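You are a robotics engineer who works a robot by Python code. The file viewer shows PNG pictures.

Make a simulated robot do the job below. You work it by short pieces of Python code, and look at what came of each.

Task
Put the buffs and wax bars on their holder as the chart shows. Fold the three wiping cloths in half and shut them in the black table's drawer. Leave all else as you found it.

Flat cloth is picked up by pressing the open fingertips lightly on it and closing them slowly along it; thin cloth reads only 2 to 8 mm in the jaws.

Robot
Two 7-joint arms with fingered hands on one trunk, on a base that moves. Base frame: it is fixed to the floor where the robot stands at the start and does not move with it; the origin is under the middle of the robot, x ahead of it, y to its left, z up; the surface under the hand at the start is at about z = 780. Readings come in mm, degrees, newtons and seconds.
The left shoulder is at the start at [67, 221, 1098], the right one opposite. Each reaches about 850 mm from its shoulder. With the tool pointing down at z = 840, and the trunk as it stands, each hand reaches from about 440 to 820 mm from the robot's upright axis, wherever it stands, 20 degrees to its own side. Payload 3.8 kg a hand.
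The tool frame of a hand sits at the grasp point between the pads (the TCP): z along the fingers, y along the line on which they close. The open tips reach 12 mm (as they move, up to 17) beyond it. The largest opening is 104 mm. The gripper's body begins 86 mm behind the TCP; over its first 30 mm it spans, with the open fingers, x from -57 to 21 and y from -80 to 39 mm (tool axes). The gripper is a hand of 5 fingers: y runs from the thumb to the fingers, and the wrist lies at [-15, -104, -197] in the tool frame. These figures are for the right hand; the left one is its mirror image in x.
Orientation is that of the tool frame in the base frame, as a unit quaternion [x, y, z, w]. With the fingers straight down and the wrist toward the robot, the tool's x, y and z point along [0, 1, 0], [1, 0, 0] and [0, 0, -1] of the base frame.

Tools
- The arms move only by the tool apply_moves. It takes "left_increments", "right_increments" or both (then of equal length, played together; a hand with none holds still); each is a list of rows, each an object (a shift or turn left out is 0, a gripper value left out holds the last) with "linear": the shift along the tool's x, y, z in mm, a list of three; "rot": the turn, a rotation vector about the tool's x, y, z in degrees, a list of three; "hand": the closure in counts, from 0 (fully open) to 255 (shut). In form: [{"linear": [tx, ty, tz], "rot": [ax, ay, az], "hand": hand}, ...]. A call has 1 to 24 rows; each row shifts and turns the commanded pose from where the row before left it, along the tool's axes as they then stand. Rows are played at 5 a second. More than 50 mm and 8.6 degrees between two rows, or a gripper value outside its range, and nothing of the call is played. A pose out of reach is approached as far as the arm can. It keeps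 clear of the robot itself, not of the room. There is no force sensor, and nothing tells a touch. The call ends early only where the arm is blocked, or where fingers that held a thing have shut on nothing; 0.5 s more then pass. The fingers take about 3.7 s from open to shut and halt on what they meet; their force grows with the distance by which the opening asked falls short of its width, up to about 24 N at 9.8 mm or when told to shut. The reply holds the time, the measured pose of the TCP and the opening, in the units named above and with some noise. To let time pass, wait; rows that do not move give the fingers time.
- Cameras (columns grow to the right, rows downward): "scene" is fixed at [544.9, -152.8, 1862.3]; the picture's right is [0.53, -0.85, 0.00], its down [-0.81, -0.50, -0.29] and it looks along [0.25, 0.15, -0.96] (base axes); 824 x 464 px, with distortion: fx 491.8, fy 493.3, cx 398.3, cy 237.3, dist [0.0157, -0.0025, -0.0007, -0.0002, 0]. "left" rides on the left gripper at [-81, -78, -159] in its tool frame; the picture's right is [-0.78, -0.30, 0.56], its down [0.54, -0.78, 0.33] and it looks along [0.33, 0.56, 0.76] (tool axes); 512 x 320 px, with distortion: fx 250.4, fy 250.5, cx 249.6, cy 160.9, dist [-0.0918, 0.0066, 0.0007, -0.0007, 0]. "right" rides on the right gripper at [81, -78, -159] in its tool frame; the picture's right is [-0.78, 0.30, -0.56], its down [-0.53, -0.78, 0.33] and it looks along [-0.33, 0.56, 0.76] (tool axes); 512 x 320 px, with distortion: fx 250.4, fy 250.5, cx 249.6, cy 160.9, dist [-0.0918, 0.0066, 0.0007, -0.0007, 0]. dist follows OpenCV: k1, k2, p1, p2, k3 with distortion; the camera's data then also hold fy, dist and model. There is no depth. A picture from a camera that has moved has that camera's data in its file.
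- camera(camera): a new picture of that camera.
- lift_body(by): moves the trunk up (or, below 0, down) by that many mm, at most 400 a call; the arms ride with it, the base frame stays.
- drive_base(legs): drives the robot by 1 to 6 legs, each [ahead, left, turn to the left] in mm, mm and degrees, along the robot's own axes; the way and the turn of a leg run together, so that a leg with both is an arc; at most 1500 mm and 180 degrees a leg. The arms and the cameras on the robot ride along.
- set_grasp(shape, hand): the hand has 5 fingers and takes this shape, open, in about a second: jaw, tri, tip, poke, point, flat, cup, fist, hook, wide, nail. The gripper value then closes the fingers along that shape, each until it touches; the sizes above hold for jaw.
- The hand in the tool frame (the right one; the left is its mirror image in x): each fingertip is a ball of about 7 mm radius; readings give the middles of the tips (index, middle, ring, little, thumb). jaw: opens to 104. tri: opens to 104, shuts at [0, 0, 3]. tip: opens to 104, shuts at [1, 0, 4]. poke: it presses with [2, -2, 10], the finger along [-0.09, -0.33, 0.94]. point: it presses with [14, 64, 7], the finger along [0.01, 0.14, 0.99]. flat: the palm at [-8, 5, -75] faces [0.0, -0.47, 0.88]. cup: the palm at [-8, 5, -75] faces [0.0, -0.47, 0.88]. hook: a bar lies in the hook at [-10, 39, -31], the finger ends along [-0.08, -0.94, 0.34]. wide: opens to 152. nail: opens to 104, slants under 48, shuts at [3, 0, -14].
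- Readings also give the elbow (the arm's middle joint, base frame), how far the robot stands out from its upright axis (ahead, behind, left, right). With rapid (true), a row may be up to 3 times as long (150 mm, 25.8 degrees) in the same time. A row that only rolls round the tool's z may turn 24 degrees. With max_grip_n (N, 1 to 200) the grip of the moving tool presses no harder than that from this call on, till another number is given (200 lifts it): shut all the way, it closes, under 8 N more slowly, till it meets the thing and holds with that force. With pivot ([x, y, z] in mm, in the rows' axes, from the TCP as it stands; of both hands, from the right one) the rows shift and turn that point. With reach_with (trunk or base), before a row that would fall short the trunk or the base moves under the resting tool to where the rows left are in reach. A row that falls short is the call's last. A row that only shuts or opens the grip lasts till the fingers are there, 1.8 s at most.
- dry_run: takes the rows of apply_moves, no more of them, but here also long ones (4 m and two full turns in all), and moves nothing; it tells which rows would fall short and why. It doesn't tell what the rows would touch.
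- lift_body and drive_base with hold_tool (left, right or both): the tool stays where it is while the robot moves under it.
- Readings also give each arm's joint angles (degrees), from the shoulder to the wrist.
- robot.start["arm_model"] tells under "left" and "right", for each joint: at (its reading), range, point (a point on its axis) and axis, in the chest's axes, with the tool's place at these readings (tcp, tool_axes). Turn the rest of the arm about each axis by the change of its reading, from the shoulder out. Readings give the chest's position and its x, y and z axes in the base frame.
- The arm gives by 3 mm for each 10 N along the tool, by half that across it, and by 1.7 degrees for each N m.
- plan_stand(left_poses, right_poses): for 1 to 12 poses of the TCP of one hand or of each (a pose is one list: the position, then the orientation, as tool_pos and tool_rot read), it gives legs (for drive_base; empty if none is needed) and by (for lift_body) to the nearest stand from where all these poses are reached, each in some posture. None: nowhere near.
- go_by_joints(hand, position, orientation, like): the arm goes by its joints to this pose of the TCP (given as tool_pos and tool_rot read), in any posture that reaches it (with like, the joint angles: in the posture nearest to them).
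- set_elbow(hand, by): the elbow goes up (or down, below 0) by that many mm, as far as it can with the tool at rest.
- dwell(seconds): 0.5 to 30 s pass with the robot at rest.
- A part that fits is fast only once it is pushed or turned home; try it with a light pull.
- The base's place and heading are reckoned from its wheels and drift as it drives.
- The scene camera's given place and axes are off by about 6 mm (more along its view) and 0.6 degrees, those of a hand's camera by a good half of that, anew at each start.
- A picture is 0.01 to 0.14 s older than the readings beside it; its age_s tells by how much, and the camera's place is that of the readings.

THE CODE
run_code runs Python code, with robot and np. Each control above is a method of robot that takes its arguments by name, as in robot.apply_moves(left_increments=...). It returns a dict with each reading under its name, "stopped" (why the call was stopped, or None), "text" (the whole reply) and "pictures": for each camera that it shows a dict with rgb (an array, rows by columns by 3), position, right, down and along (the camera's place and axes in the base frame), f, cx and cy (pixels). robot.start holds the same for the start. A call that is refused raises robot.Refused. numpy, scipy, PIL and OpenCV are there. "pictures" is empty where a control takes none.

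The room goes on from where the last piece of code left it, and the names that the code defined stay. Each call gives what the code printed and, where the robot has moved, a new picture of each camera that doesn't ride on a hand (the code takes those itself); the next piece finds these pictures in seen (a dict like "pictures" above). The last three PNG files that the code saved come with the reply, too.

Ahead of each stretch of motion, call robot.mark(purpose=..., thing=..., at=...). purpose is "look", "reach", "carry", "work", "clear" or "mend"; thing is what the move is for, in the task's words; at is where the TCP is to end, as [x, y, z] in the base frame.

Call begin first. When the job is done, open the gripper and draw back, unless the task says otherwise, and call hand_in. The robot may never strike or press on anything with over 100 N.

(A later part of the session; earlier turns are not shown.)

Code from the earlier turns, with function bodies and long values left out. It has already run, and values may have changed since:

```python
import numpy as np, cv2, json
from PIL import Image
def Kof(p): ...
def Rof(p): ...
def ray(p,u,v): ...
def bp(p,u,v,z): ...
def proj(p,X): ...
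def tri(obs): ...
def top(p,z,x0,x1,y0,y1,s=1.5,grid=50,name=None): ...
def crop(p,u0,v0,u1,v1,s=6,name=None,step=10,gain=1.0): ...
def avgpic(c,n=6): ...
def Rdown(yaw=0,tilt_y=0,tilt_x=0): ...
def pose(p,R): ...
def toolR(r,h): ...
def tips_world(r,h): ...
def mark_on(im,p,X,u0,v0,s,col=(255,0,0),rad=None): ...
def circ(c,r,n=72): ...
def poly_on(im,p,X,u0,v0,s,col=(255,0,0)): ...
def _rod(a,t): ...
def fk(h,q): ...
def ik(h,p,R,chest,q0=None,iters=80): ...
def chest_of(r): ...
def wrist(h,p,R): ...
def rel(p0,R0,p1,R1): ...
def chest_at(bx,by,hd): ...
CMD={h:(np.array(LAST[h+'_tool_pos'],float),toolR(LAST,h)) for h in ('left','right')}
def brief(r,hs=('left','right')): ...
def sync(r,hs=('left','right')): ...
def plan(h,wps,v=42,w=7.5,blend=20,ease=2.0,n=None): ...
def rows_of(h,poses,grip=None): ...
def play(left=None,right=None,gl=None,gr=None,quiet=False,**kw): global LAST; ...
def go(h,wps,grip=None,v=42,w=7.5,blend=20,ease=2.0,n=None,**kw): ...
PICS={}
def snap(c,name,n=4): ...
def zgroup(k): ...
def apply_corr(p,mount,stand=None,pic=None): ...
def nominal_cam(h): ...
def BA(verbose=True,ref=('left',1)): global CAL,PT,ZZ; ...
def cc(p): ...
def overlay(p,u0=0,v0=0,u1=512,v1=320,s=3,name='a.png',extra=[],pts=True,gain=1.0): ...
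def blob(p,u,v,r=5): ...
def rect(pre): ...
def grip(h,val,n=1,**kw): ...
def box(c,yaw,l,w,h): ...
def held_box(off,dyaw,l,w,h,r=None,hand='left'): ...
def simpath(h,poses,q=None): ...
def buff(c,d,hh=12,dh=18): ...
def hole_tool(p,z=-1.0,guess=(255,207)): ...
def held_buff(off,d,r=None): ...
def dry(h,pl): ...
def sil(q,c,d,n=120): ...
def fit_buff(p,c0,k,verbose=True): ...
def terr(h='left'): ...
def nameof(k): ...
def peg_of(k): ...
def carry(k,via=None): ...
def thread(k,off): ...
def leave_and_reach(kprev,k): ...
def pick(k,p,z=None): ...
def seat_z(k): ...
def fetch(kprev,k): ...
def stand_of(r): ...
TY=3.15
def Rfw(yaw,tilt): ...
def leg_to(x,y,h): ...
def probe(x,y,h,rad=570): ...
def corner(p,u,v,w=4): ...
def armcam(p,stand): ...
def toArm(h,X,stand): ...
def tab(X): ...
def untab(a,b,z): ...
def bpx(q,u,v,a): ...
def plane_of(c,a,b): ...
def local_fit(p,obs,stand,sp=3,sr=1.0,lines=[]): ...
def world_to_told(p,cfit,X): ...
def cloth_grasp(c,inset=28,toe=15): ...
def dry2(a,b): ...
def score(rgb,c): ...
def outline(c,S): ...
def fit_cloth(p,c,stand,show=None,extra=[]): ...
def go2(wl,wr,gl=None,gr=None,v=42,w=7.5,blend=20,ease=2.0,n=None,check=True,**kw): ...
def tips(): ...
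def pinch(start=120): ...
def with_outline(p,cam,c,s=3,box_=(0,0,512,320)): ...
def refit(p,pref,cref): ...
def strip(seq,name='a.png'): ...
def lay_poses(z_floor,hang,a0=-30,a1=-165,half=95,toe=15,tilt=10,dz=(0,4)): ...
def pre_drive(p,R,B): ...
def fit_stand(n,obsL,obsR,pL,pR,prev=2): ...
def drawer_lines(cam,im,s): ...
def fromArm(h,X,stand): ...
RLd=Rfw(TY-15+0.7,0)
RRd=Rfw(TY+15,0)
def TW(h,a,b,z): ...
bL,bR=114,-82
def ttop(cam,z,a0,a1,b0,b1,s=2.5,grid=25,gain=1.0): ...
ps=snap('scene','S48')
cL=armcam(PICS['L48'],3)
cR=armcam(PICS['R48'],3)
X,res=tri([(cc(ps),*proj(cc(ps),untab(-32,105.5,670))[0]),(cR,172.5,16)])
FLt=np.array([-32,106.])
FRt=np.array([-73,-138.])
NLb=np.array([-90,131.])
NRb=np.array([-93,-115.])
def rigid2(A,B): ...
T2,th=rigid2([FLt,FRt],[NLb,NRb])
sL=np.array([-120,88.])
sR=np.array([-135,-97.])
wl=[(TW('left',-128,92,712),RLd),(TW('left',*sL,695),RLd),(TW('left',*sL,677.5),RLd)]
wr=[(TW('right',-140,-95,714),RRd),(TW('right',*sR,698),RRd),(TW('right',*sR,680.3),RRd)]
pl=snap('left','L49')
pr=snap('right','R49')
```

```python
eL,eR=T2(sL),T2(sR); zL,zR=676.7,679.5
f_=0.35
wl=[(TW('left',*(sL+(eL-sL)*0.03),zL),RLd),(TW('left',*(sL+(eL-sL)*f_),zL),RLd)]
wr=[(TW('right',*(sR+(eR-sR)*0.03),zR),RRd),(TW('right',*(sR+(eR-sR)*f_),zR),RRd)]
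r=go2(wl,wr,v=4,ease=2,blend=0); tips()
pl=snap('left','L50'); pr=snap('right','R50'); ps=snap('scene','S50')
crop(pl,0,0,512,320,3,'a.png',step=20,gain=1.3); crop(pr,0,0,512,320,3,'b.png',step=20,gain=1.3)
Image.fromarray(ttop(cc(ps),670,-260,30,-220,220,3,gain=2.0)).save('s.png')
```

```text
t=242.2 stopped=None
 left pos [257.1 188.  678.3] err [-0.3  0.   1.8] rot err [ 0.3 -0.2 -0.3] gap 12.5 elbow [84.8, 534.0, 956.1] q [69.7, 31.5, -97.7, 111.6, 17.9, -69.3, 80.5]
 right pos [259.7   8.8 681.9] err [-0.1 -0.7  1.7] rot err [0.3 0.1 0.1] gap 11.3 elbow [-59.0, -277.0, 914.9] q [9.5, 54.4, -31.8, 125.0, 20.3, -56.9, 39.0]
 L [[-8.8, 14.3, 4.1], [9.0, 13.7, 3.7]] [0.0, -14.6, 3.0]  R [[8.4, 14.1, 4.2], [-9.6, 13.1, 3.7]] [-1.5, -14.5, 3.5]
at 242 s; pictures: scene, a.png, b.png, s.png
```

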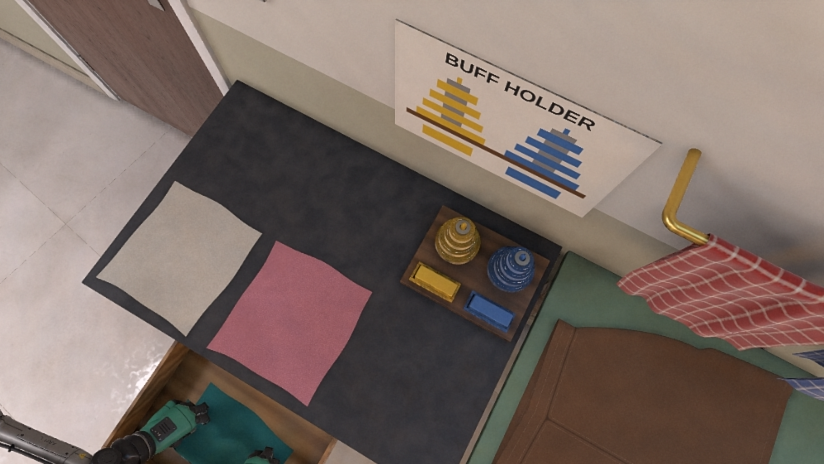

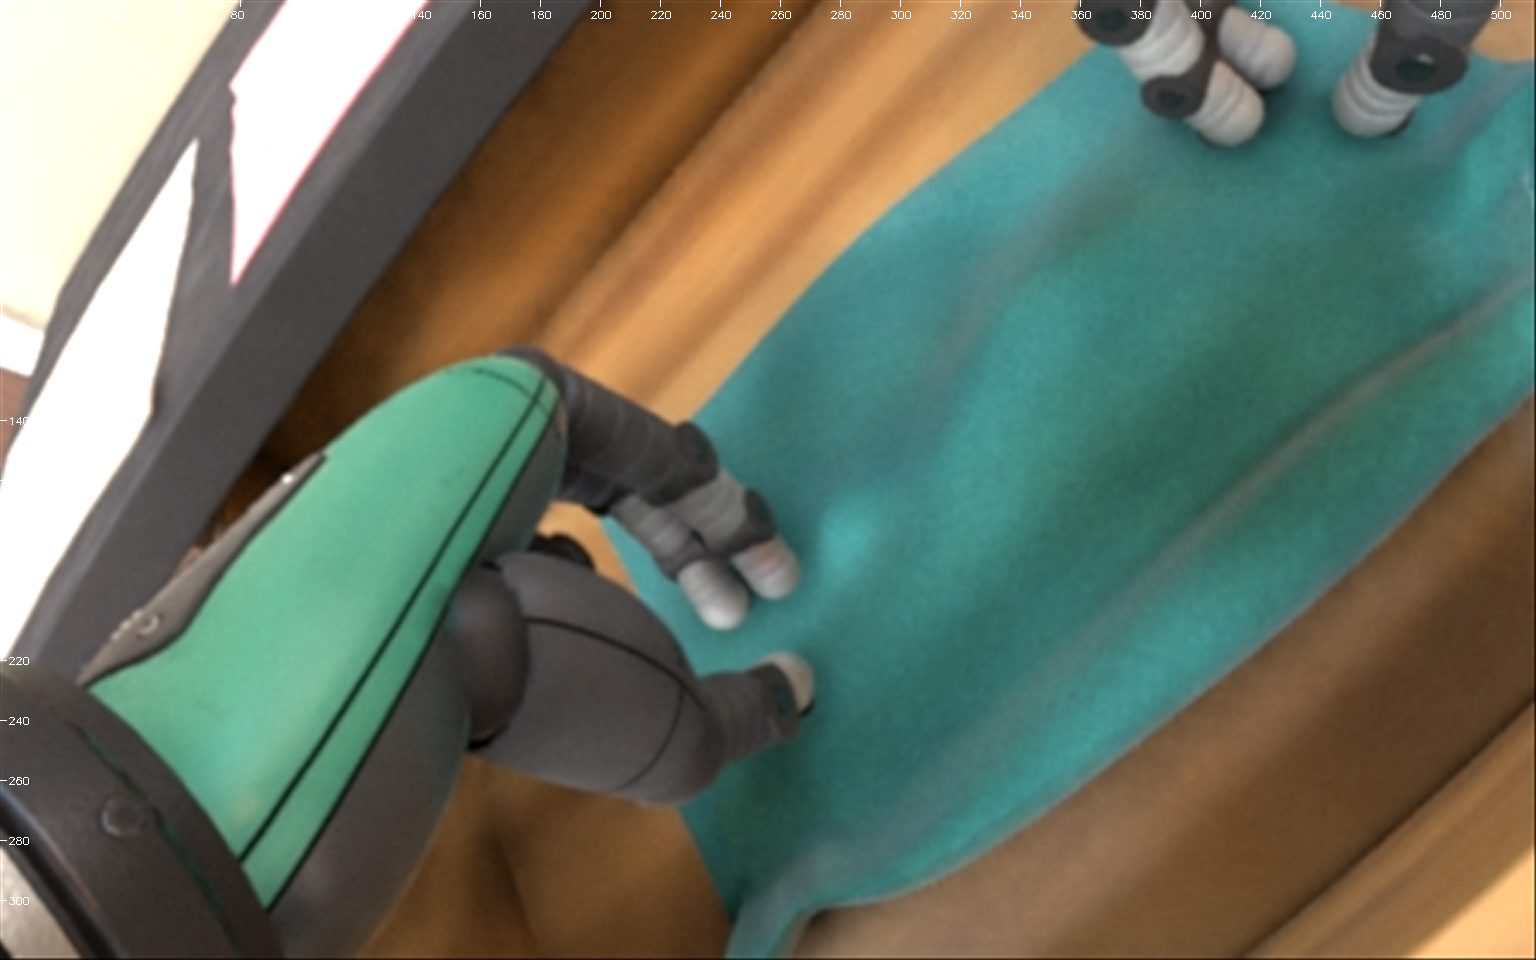

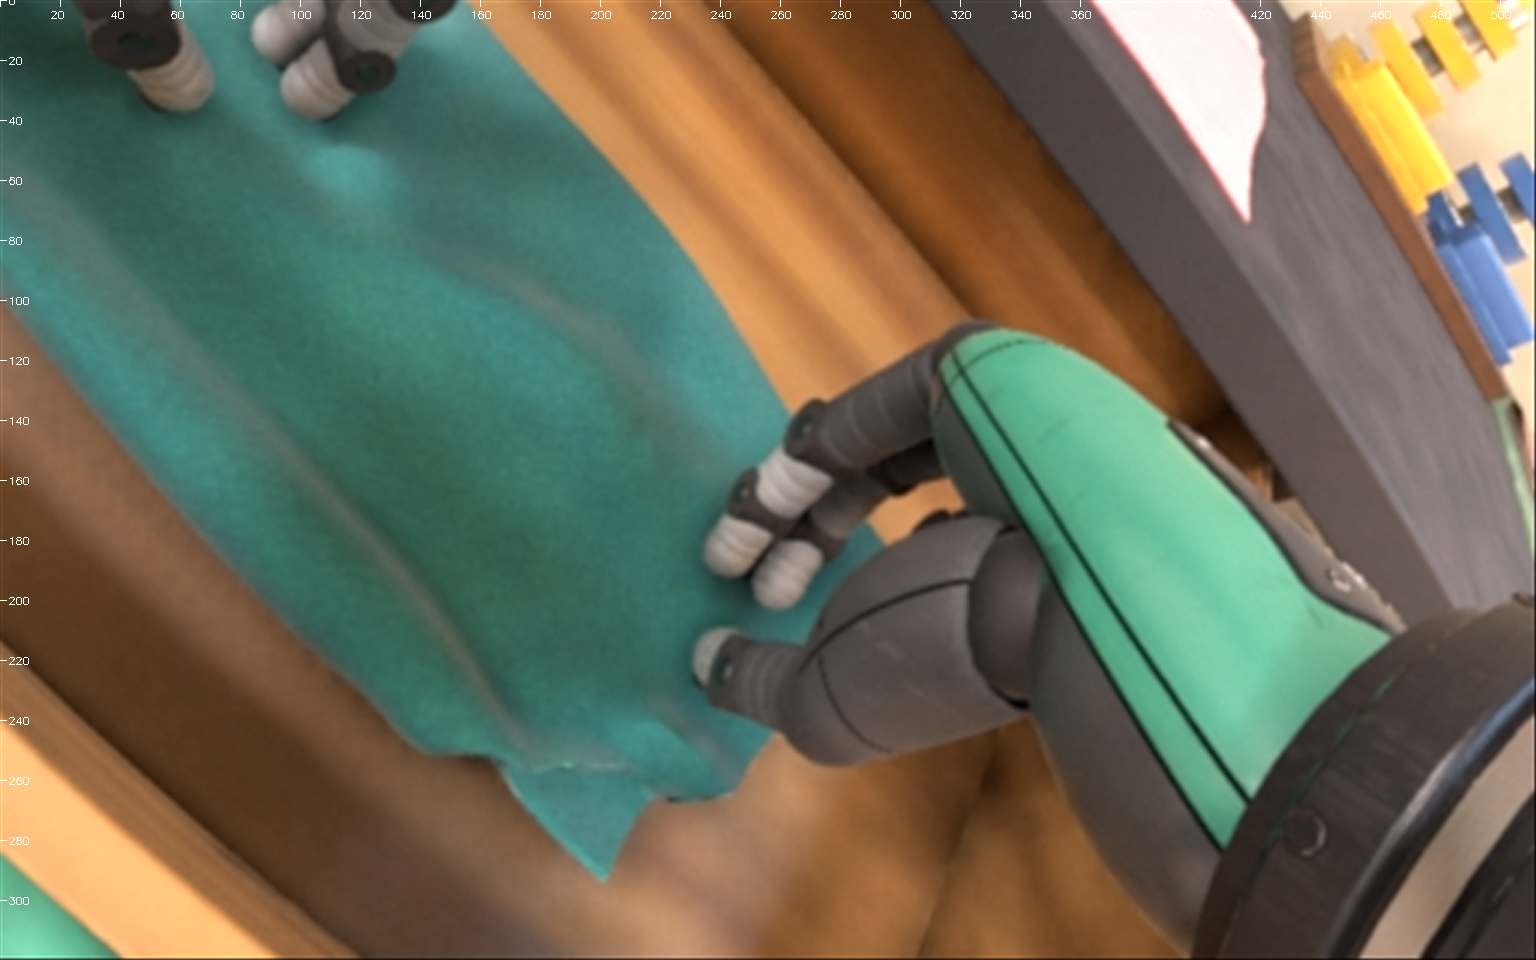

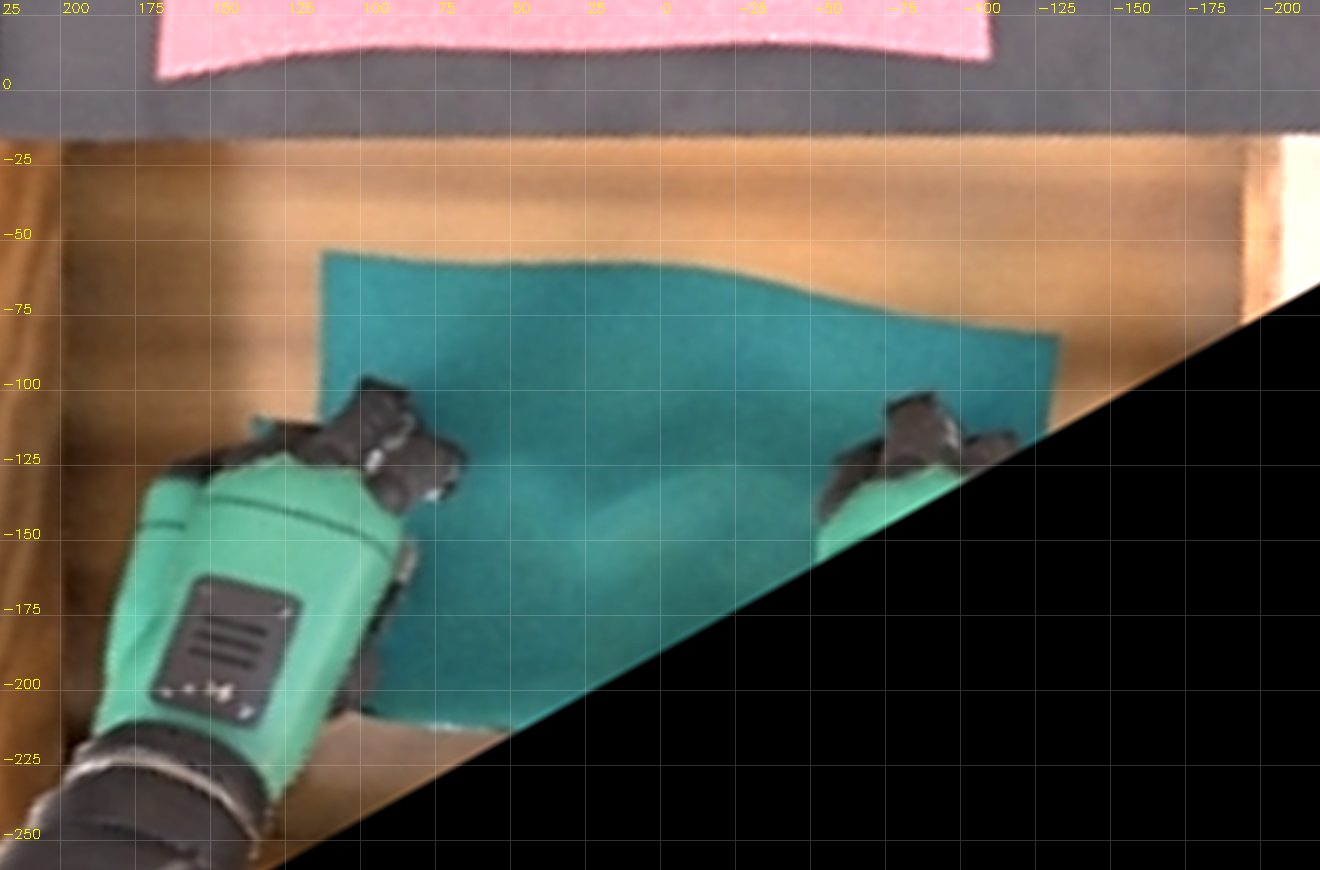

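```python
RL8=Rfw(TY-15+0.7,-8); RR8=Rfw(TY+15,-8)
sL=np.array([-77.5,98.6]); eL=sL+[-44,19]; sR=np.array([-102.5,-116.6]); eR=sR+[-15,16]
zL,zR=677.2,680.6
aL=tab(fromArm('left',CMD['left'][0],3)); aR=tab(fromArm('right',CMD['right'][0],3)); print(aL,aR)
robot.mark(purpose='mend',thing='teal wiping cloth (even out the fold)',at=list(TW('left',*eL,zL)))
wl=[(TW('left',aL[0],aL[1],697),RLd),(TW('left',*sL,699),RL8),(TW('left',*sL,zL),RL8)]
wr=[(TW('right',aR[0],aR[1],700),RRd),(TW('right',*sR,702),RR8),(TW('right',*sR,zR),RR8)]
r=go2(wl,wr,v=11,ease=3,blend=10); tips()
pl=snap('left','L51'); pr=snap('right','R51'); ps=snap('scene','S51')
crop(pl,0,0,512,320,3,'a.png',step=20,gain=1.3); crop(pr,0,0,512,320,3,'b.png',step=20,gain=1.3)
Image.fromarray(ttop(cc(ps),670,-260,30,-220,220,3,gain=2.0)).save('s.png')
```

```text
[-139.    92.3  676.7] [-144.   -92.7  679.5]
t=245.1 stopped=None
 left pos [319.1 198.3 678.9] err [ 0.8 -0.   1.9] rot err [-0.1 -0.2 -0.2] gap 12.6 elbow [106.8, 514.0, 972.9] q [74.8, 27.0, -94.0, 96.3, 36.6, -63.4, 67.0]
 right pos [302.4 -12.7 682.7] err [-0.1 -0.6  1.4] rot err [ 0.3 -0.3  0.2] gap 14.0 elbow [-19.1, -262.0, 908.1] q [21.7, 50.8, -33.2, 114.2, 34.1, -64.2, 28.2]
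 L [[-7.5, 13.4, 3.6], [9.0, 13.7, 3.7]] [0.0, -14.6, 3.0]  R [[9.3, 12.5, 3.5], [-8.8, 14.4, 4.0]] [-0.8, -15.4, 3.0]
at 245 s; pictures: scene, a.png, b.png, s.png
```

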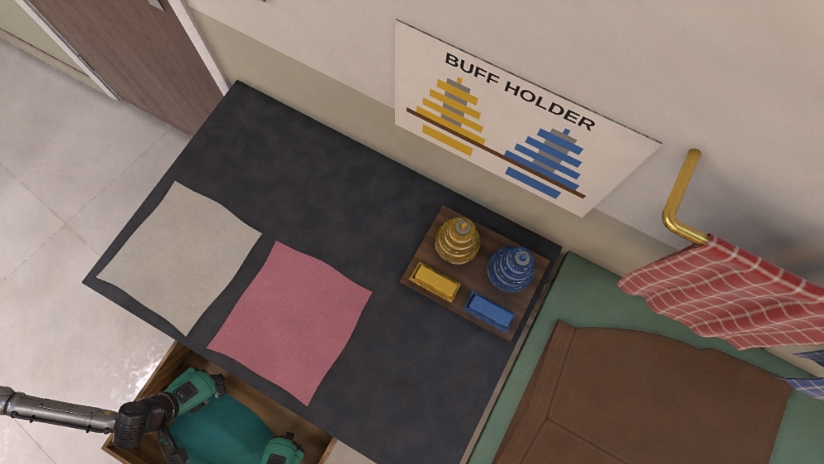

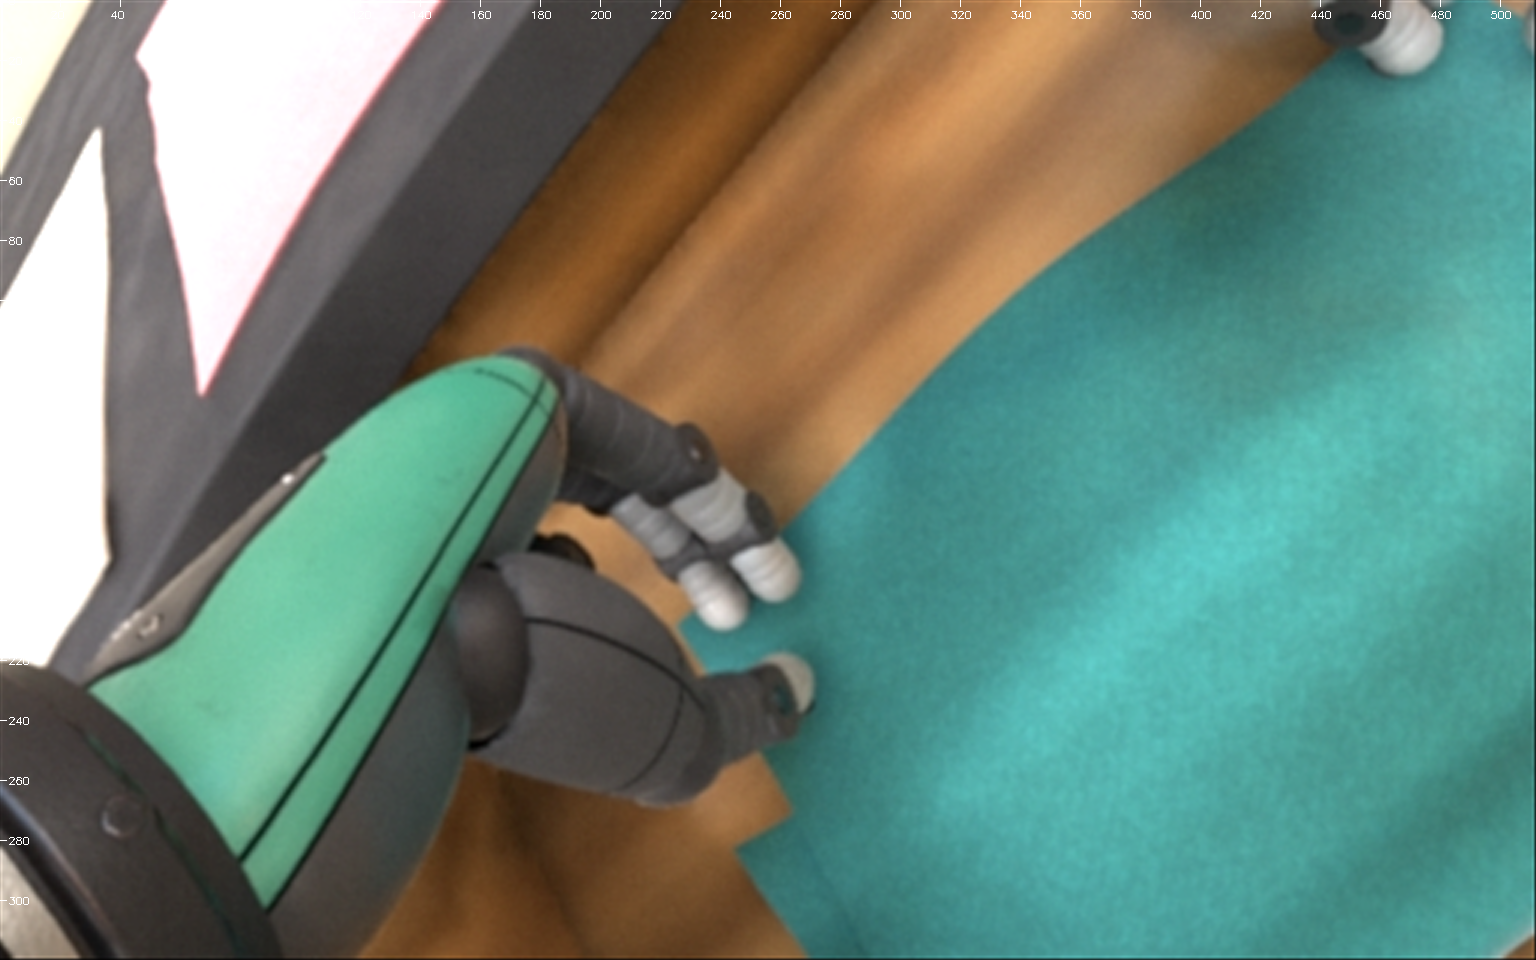

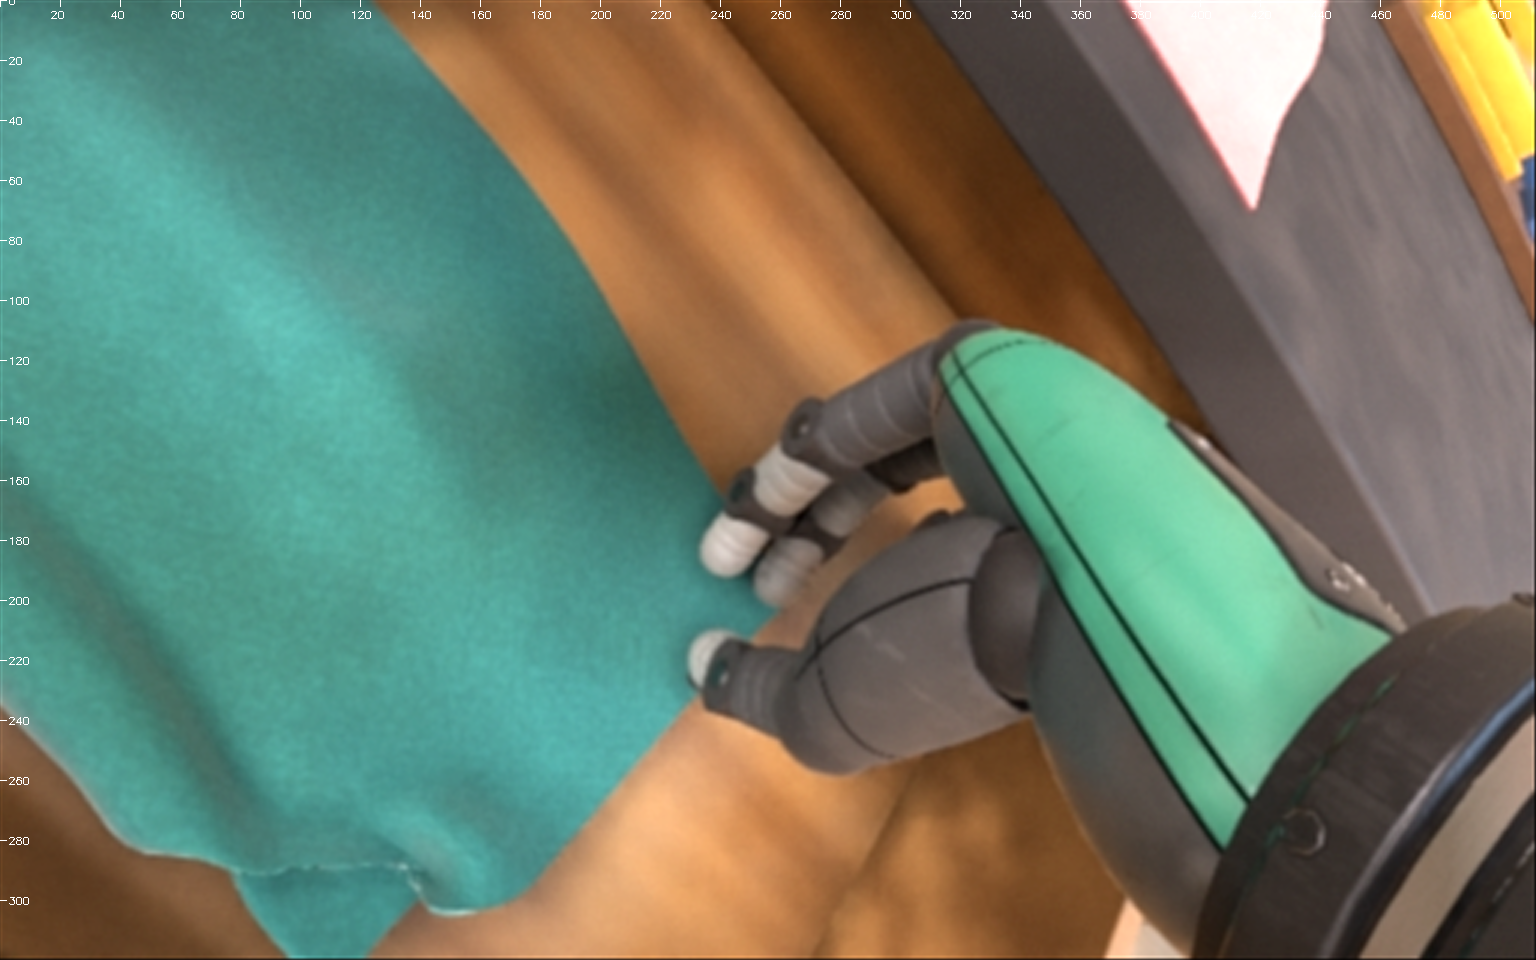

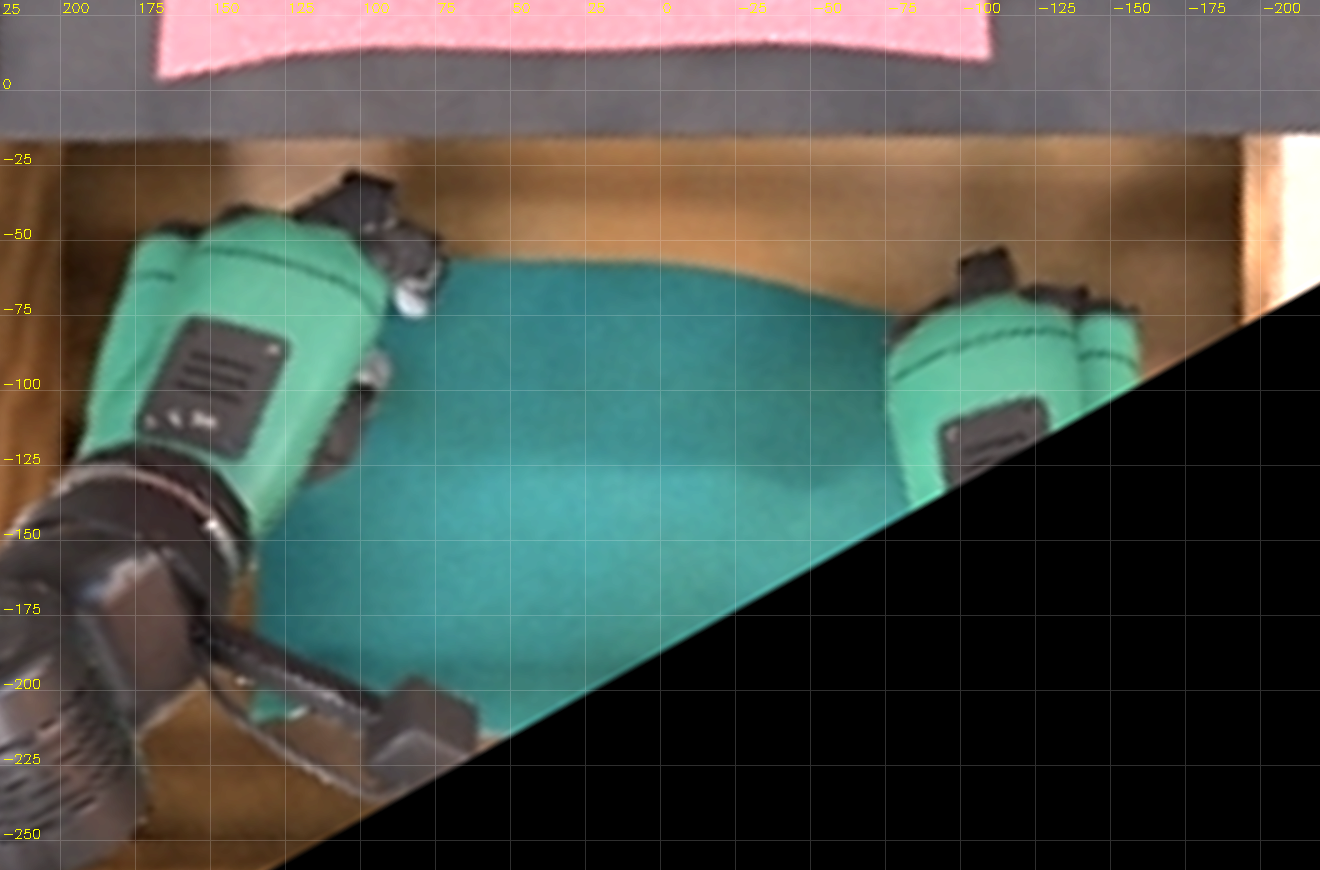

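```python
cL=armcam(PICS['L51'],3); print('FL',tab(bp(cL,226,208,669)),'NL',tab(bp(cL,245.5,282.5,669)))
f_=0.5
r=go2([(TW('left',*(sL+(eL-sL)*f_),zL+0.2),RL8)],[(TW('right',*(sR+(eR-sR)*f_),zR),RR8)],v=4,ease=2); tips()
pl=snap('left','L52'); pr=snap('right','R52'); ps=snap('scene','S52')
crop(pl,0,0,512,320,3,'a.png',step=20,gain=1.3); crop(pr,0,0,512,320,3,'b.png',step=20,gain=1.3)
Image.fromarray(ttop(cc(ps),670,-260,30,-220,220,3,gain=2.0)).save('s.png')
```

```text
FL [-53.9 120.7 669. ] NL [-111.2  143.8  669. ]
t=247.2 stopped=None
 left pos [295.6 206.6 679.3] err [-0.2  0.3  2.1] rot err [-0.1 -0.2 -0.2] gap 12.5 elbow [97.9, 530.0, 971.9] q [73.7, 30.4, -94.4, 102.2, 34.2, -65.1, 69.3]
 right pos [294.3  -6.  682.8] err [-0.3 -1.5  1.5] rot err [-0.  -0.1  0. ] gap 13.3 elbow [-21.1, -260.0, 906.1] q [21.2, 50.4, -33.6, 115.7, 32.6, -65.5, 29.7]
 L [[-8.7, 13.0, 4.6], [9.0, 13.7, 3.7]] [0.0, -14.6, 3.0]  R [[9.3, 12.5, 3.5], [-8.8, 14.4, 4.0]] [-0.8, -15.4, 3.0]
at 247 s; pictures: scene, a.png, b.png, s.png
```

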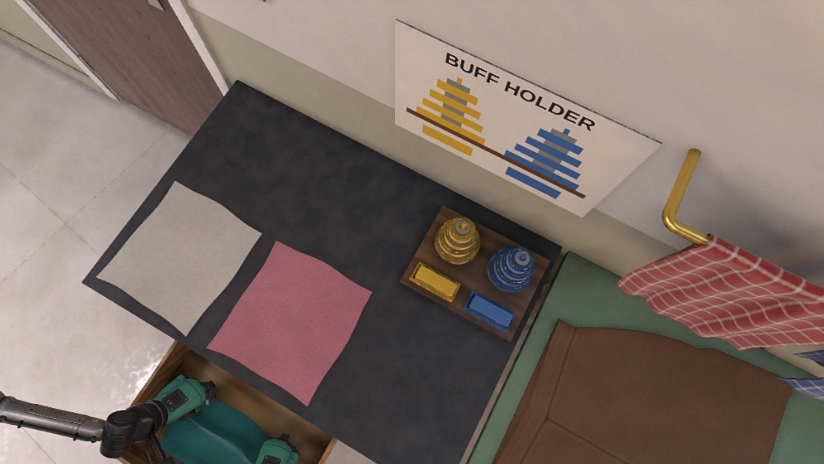

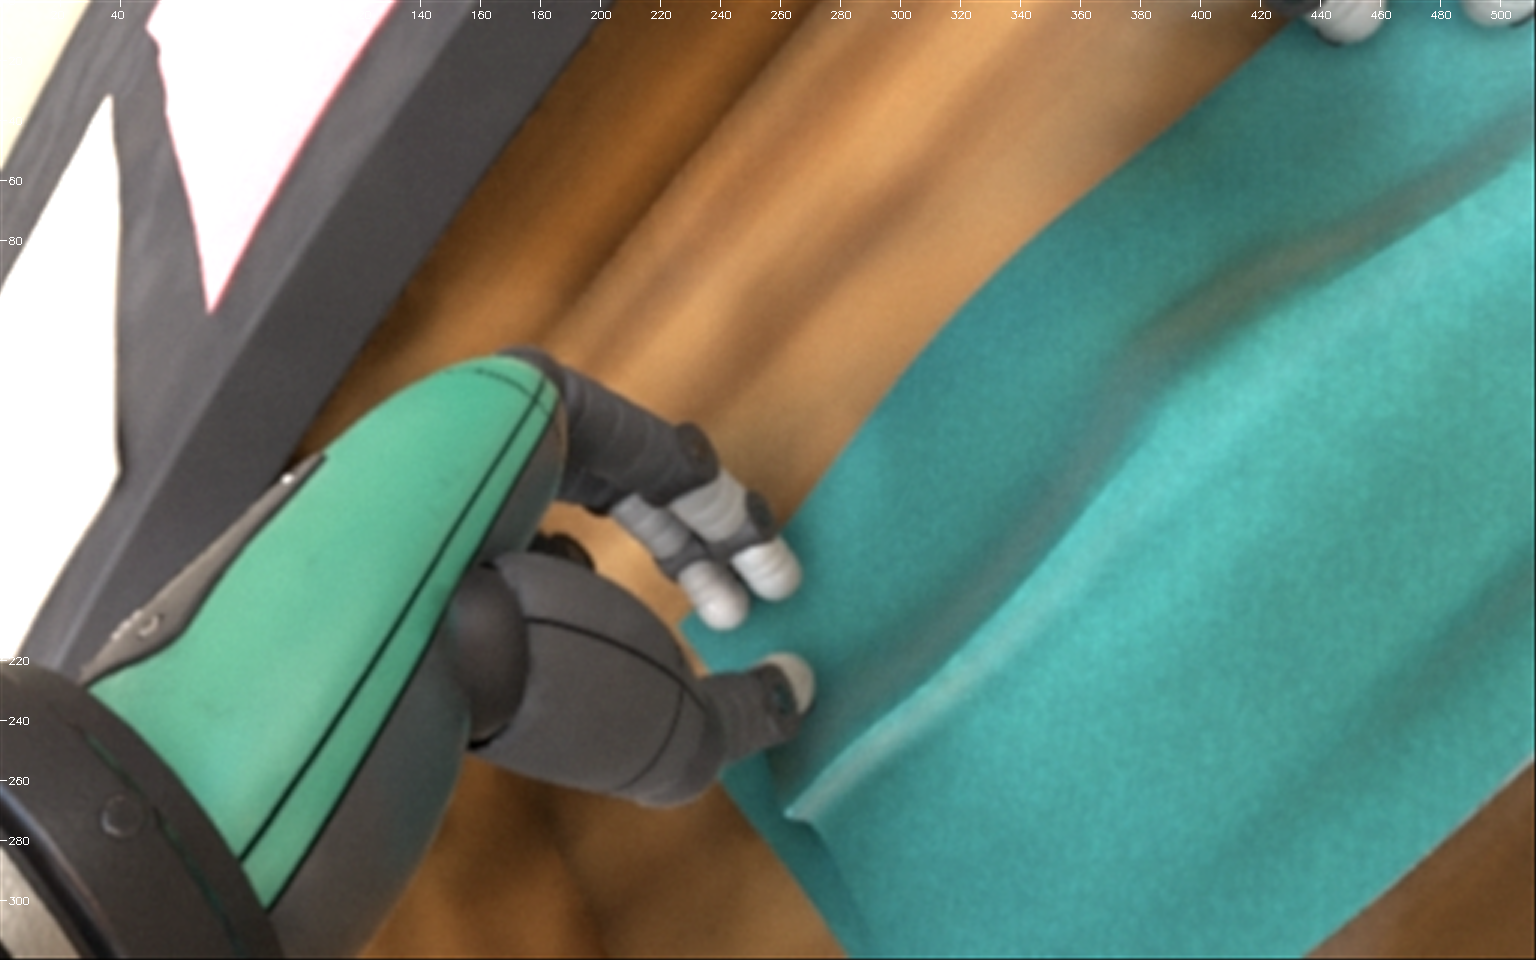

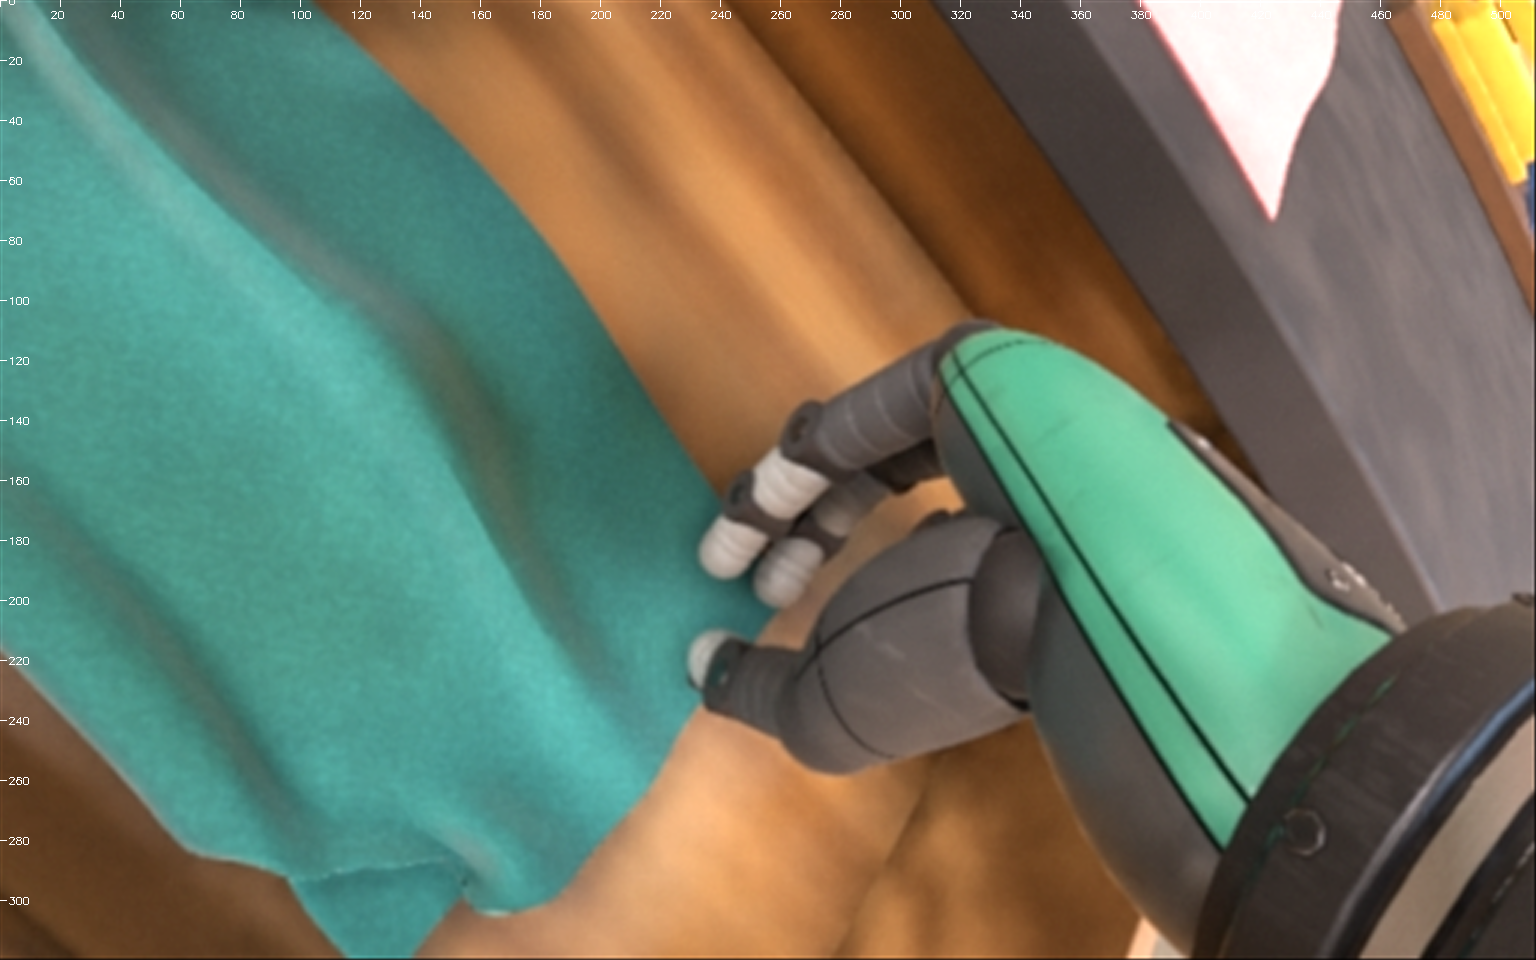

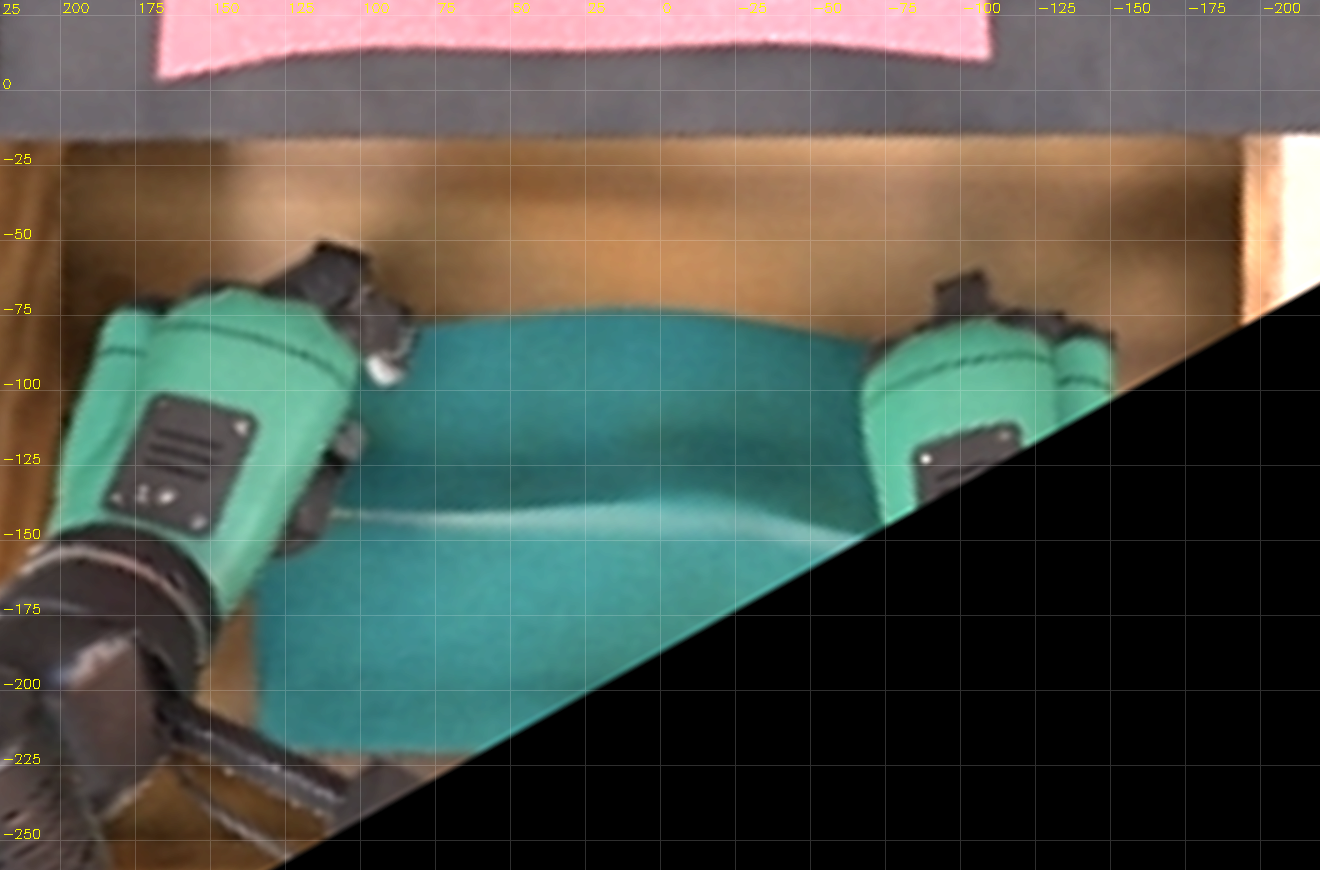

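```python
def finger_pose(h,a,b,z,yaw,tilt,fy,fz=4.0):
    """TCP pose that puts the middle between the two fingertips (tool y=fy) at a,b, with the TCP z it would have untilted"""
    R=Rfw(TY+yaw+(0.7 if h=='left' else 0),tilt); tipc=TW(h,a,b,z)-np.array([0,0,fz])
    return tipc-R.apply([0,fy,fz]),R
for h in ('left','right'):
    p,R=CMD[h]; X=p+R.apply([0,14,4]); print(h,tab(fromArm(h,X+[0,0,4],3)))
fL=np.array([-109.,115.]); zfL=675.6
wl=[finger_pose('left',*fL,zfL,-3,-8,14)]
r=go2(wl,[(TW('right',*eR,zR),RR8)],v=4,ease=2); tips()
pl=snap('left','L53'); pr=snap('right','R53'); ps=snap('scene','S53')
crop(pl,0,0,512,320,3,'a.png',step=20,gain=1.3); crop(pr,0,0,512,320,3,'b.png',step=20,gain=1.3)
Image.fromarray(ttop(cc(ps),670,-260,30,-220,220,3,gain=2.0)).save('s.png')
```

```text
left [-86.6 104.7 675.5]
right [ -97.1 -105.2  678.7]
t=249.5 stopped=None
 left pos [272.9 212.7 679.4] err [0.4 0.3 2.1] rot err [-0.3 -0.4  0.1] gap 12.0 elbow [91.0, 530.9, 962.0] q [71.1, 30.9, -93.9, 106.9, 29.4, -74.2, 83.3]
 right pos [285.8   2.4 682.7] err [-0.8 -0.7  1.4] rot err [-0.  -0.1  0. ] gap 13.7 elbow [-22.9, -259.0, 904.0] q [20.4, 50.0, -34.1, 117.3, 31.1, -66.3, 31.1]
 L [[-8.7, 13.0, 4.6], [9.0, 13.7, 3.7]] [0.0, -14.6, 3.0]  R [[9.3, 14.4, 3.6], [-8.8, 14.4, 4.0]] [-0.8, -15.4, 3.0]
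at 249 s; pictures: scene, a.png, b.png, s.png
```

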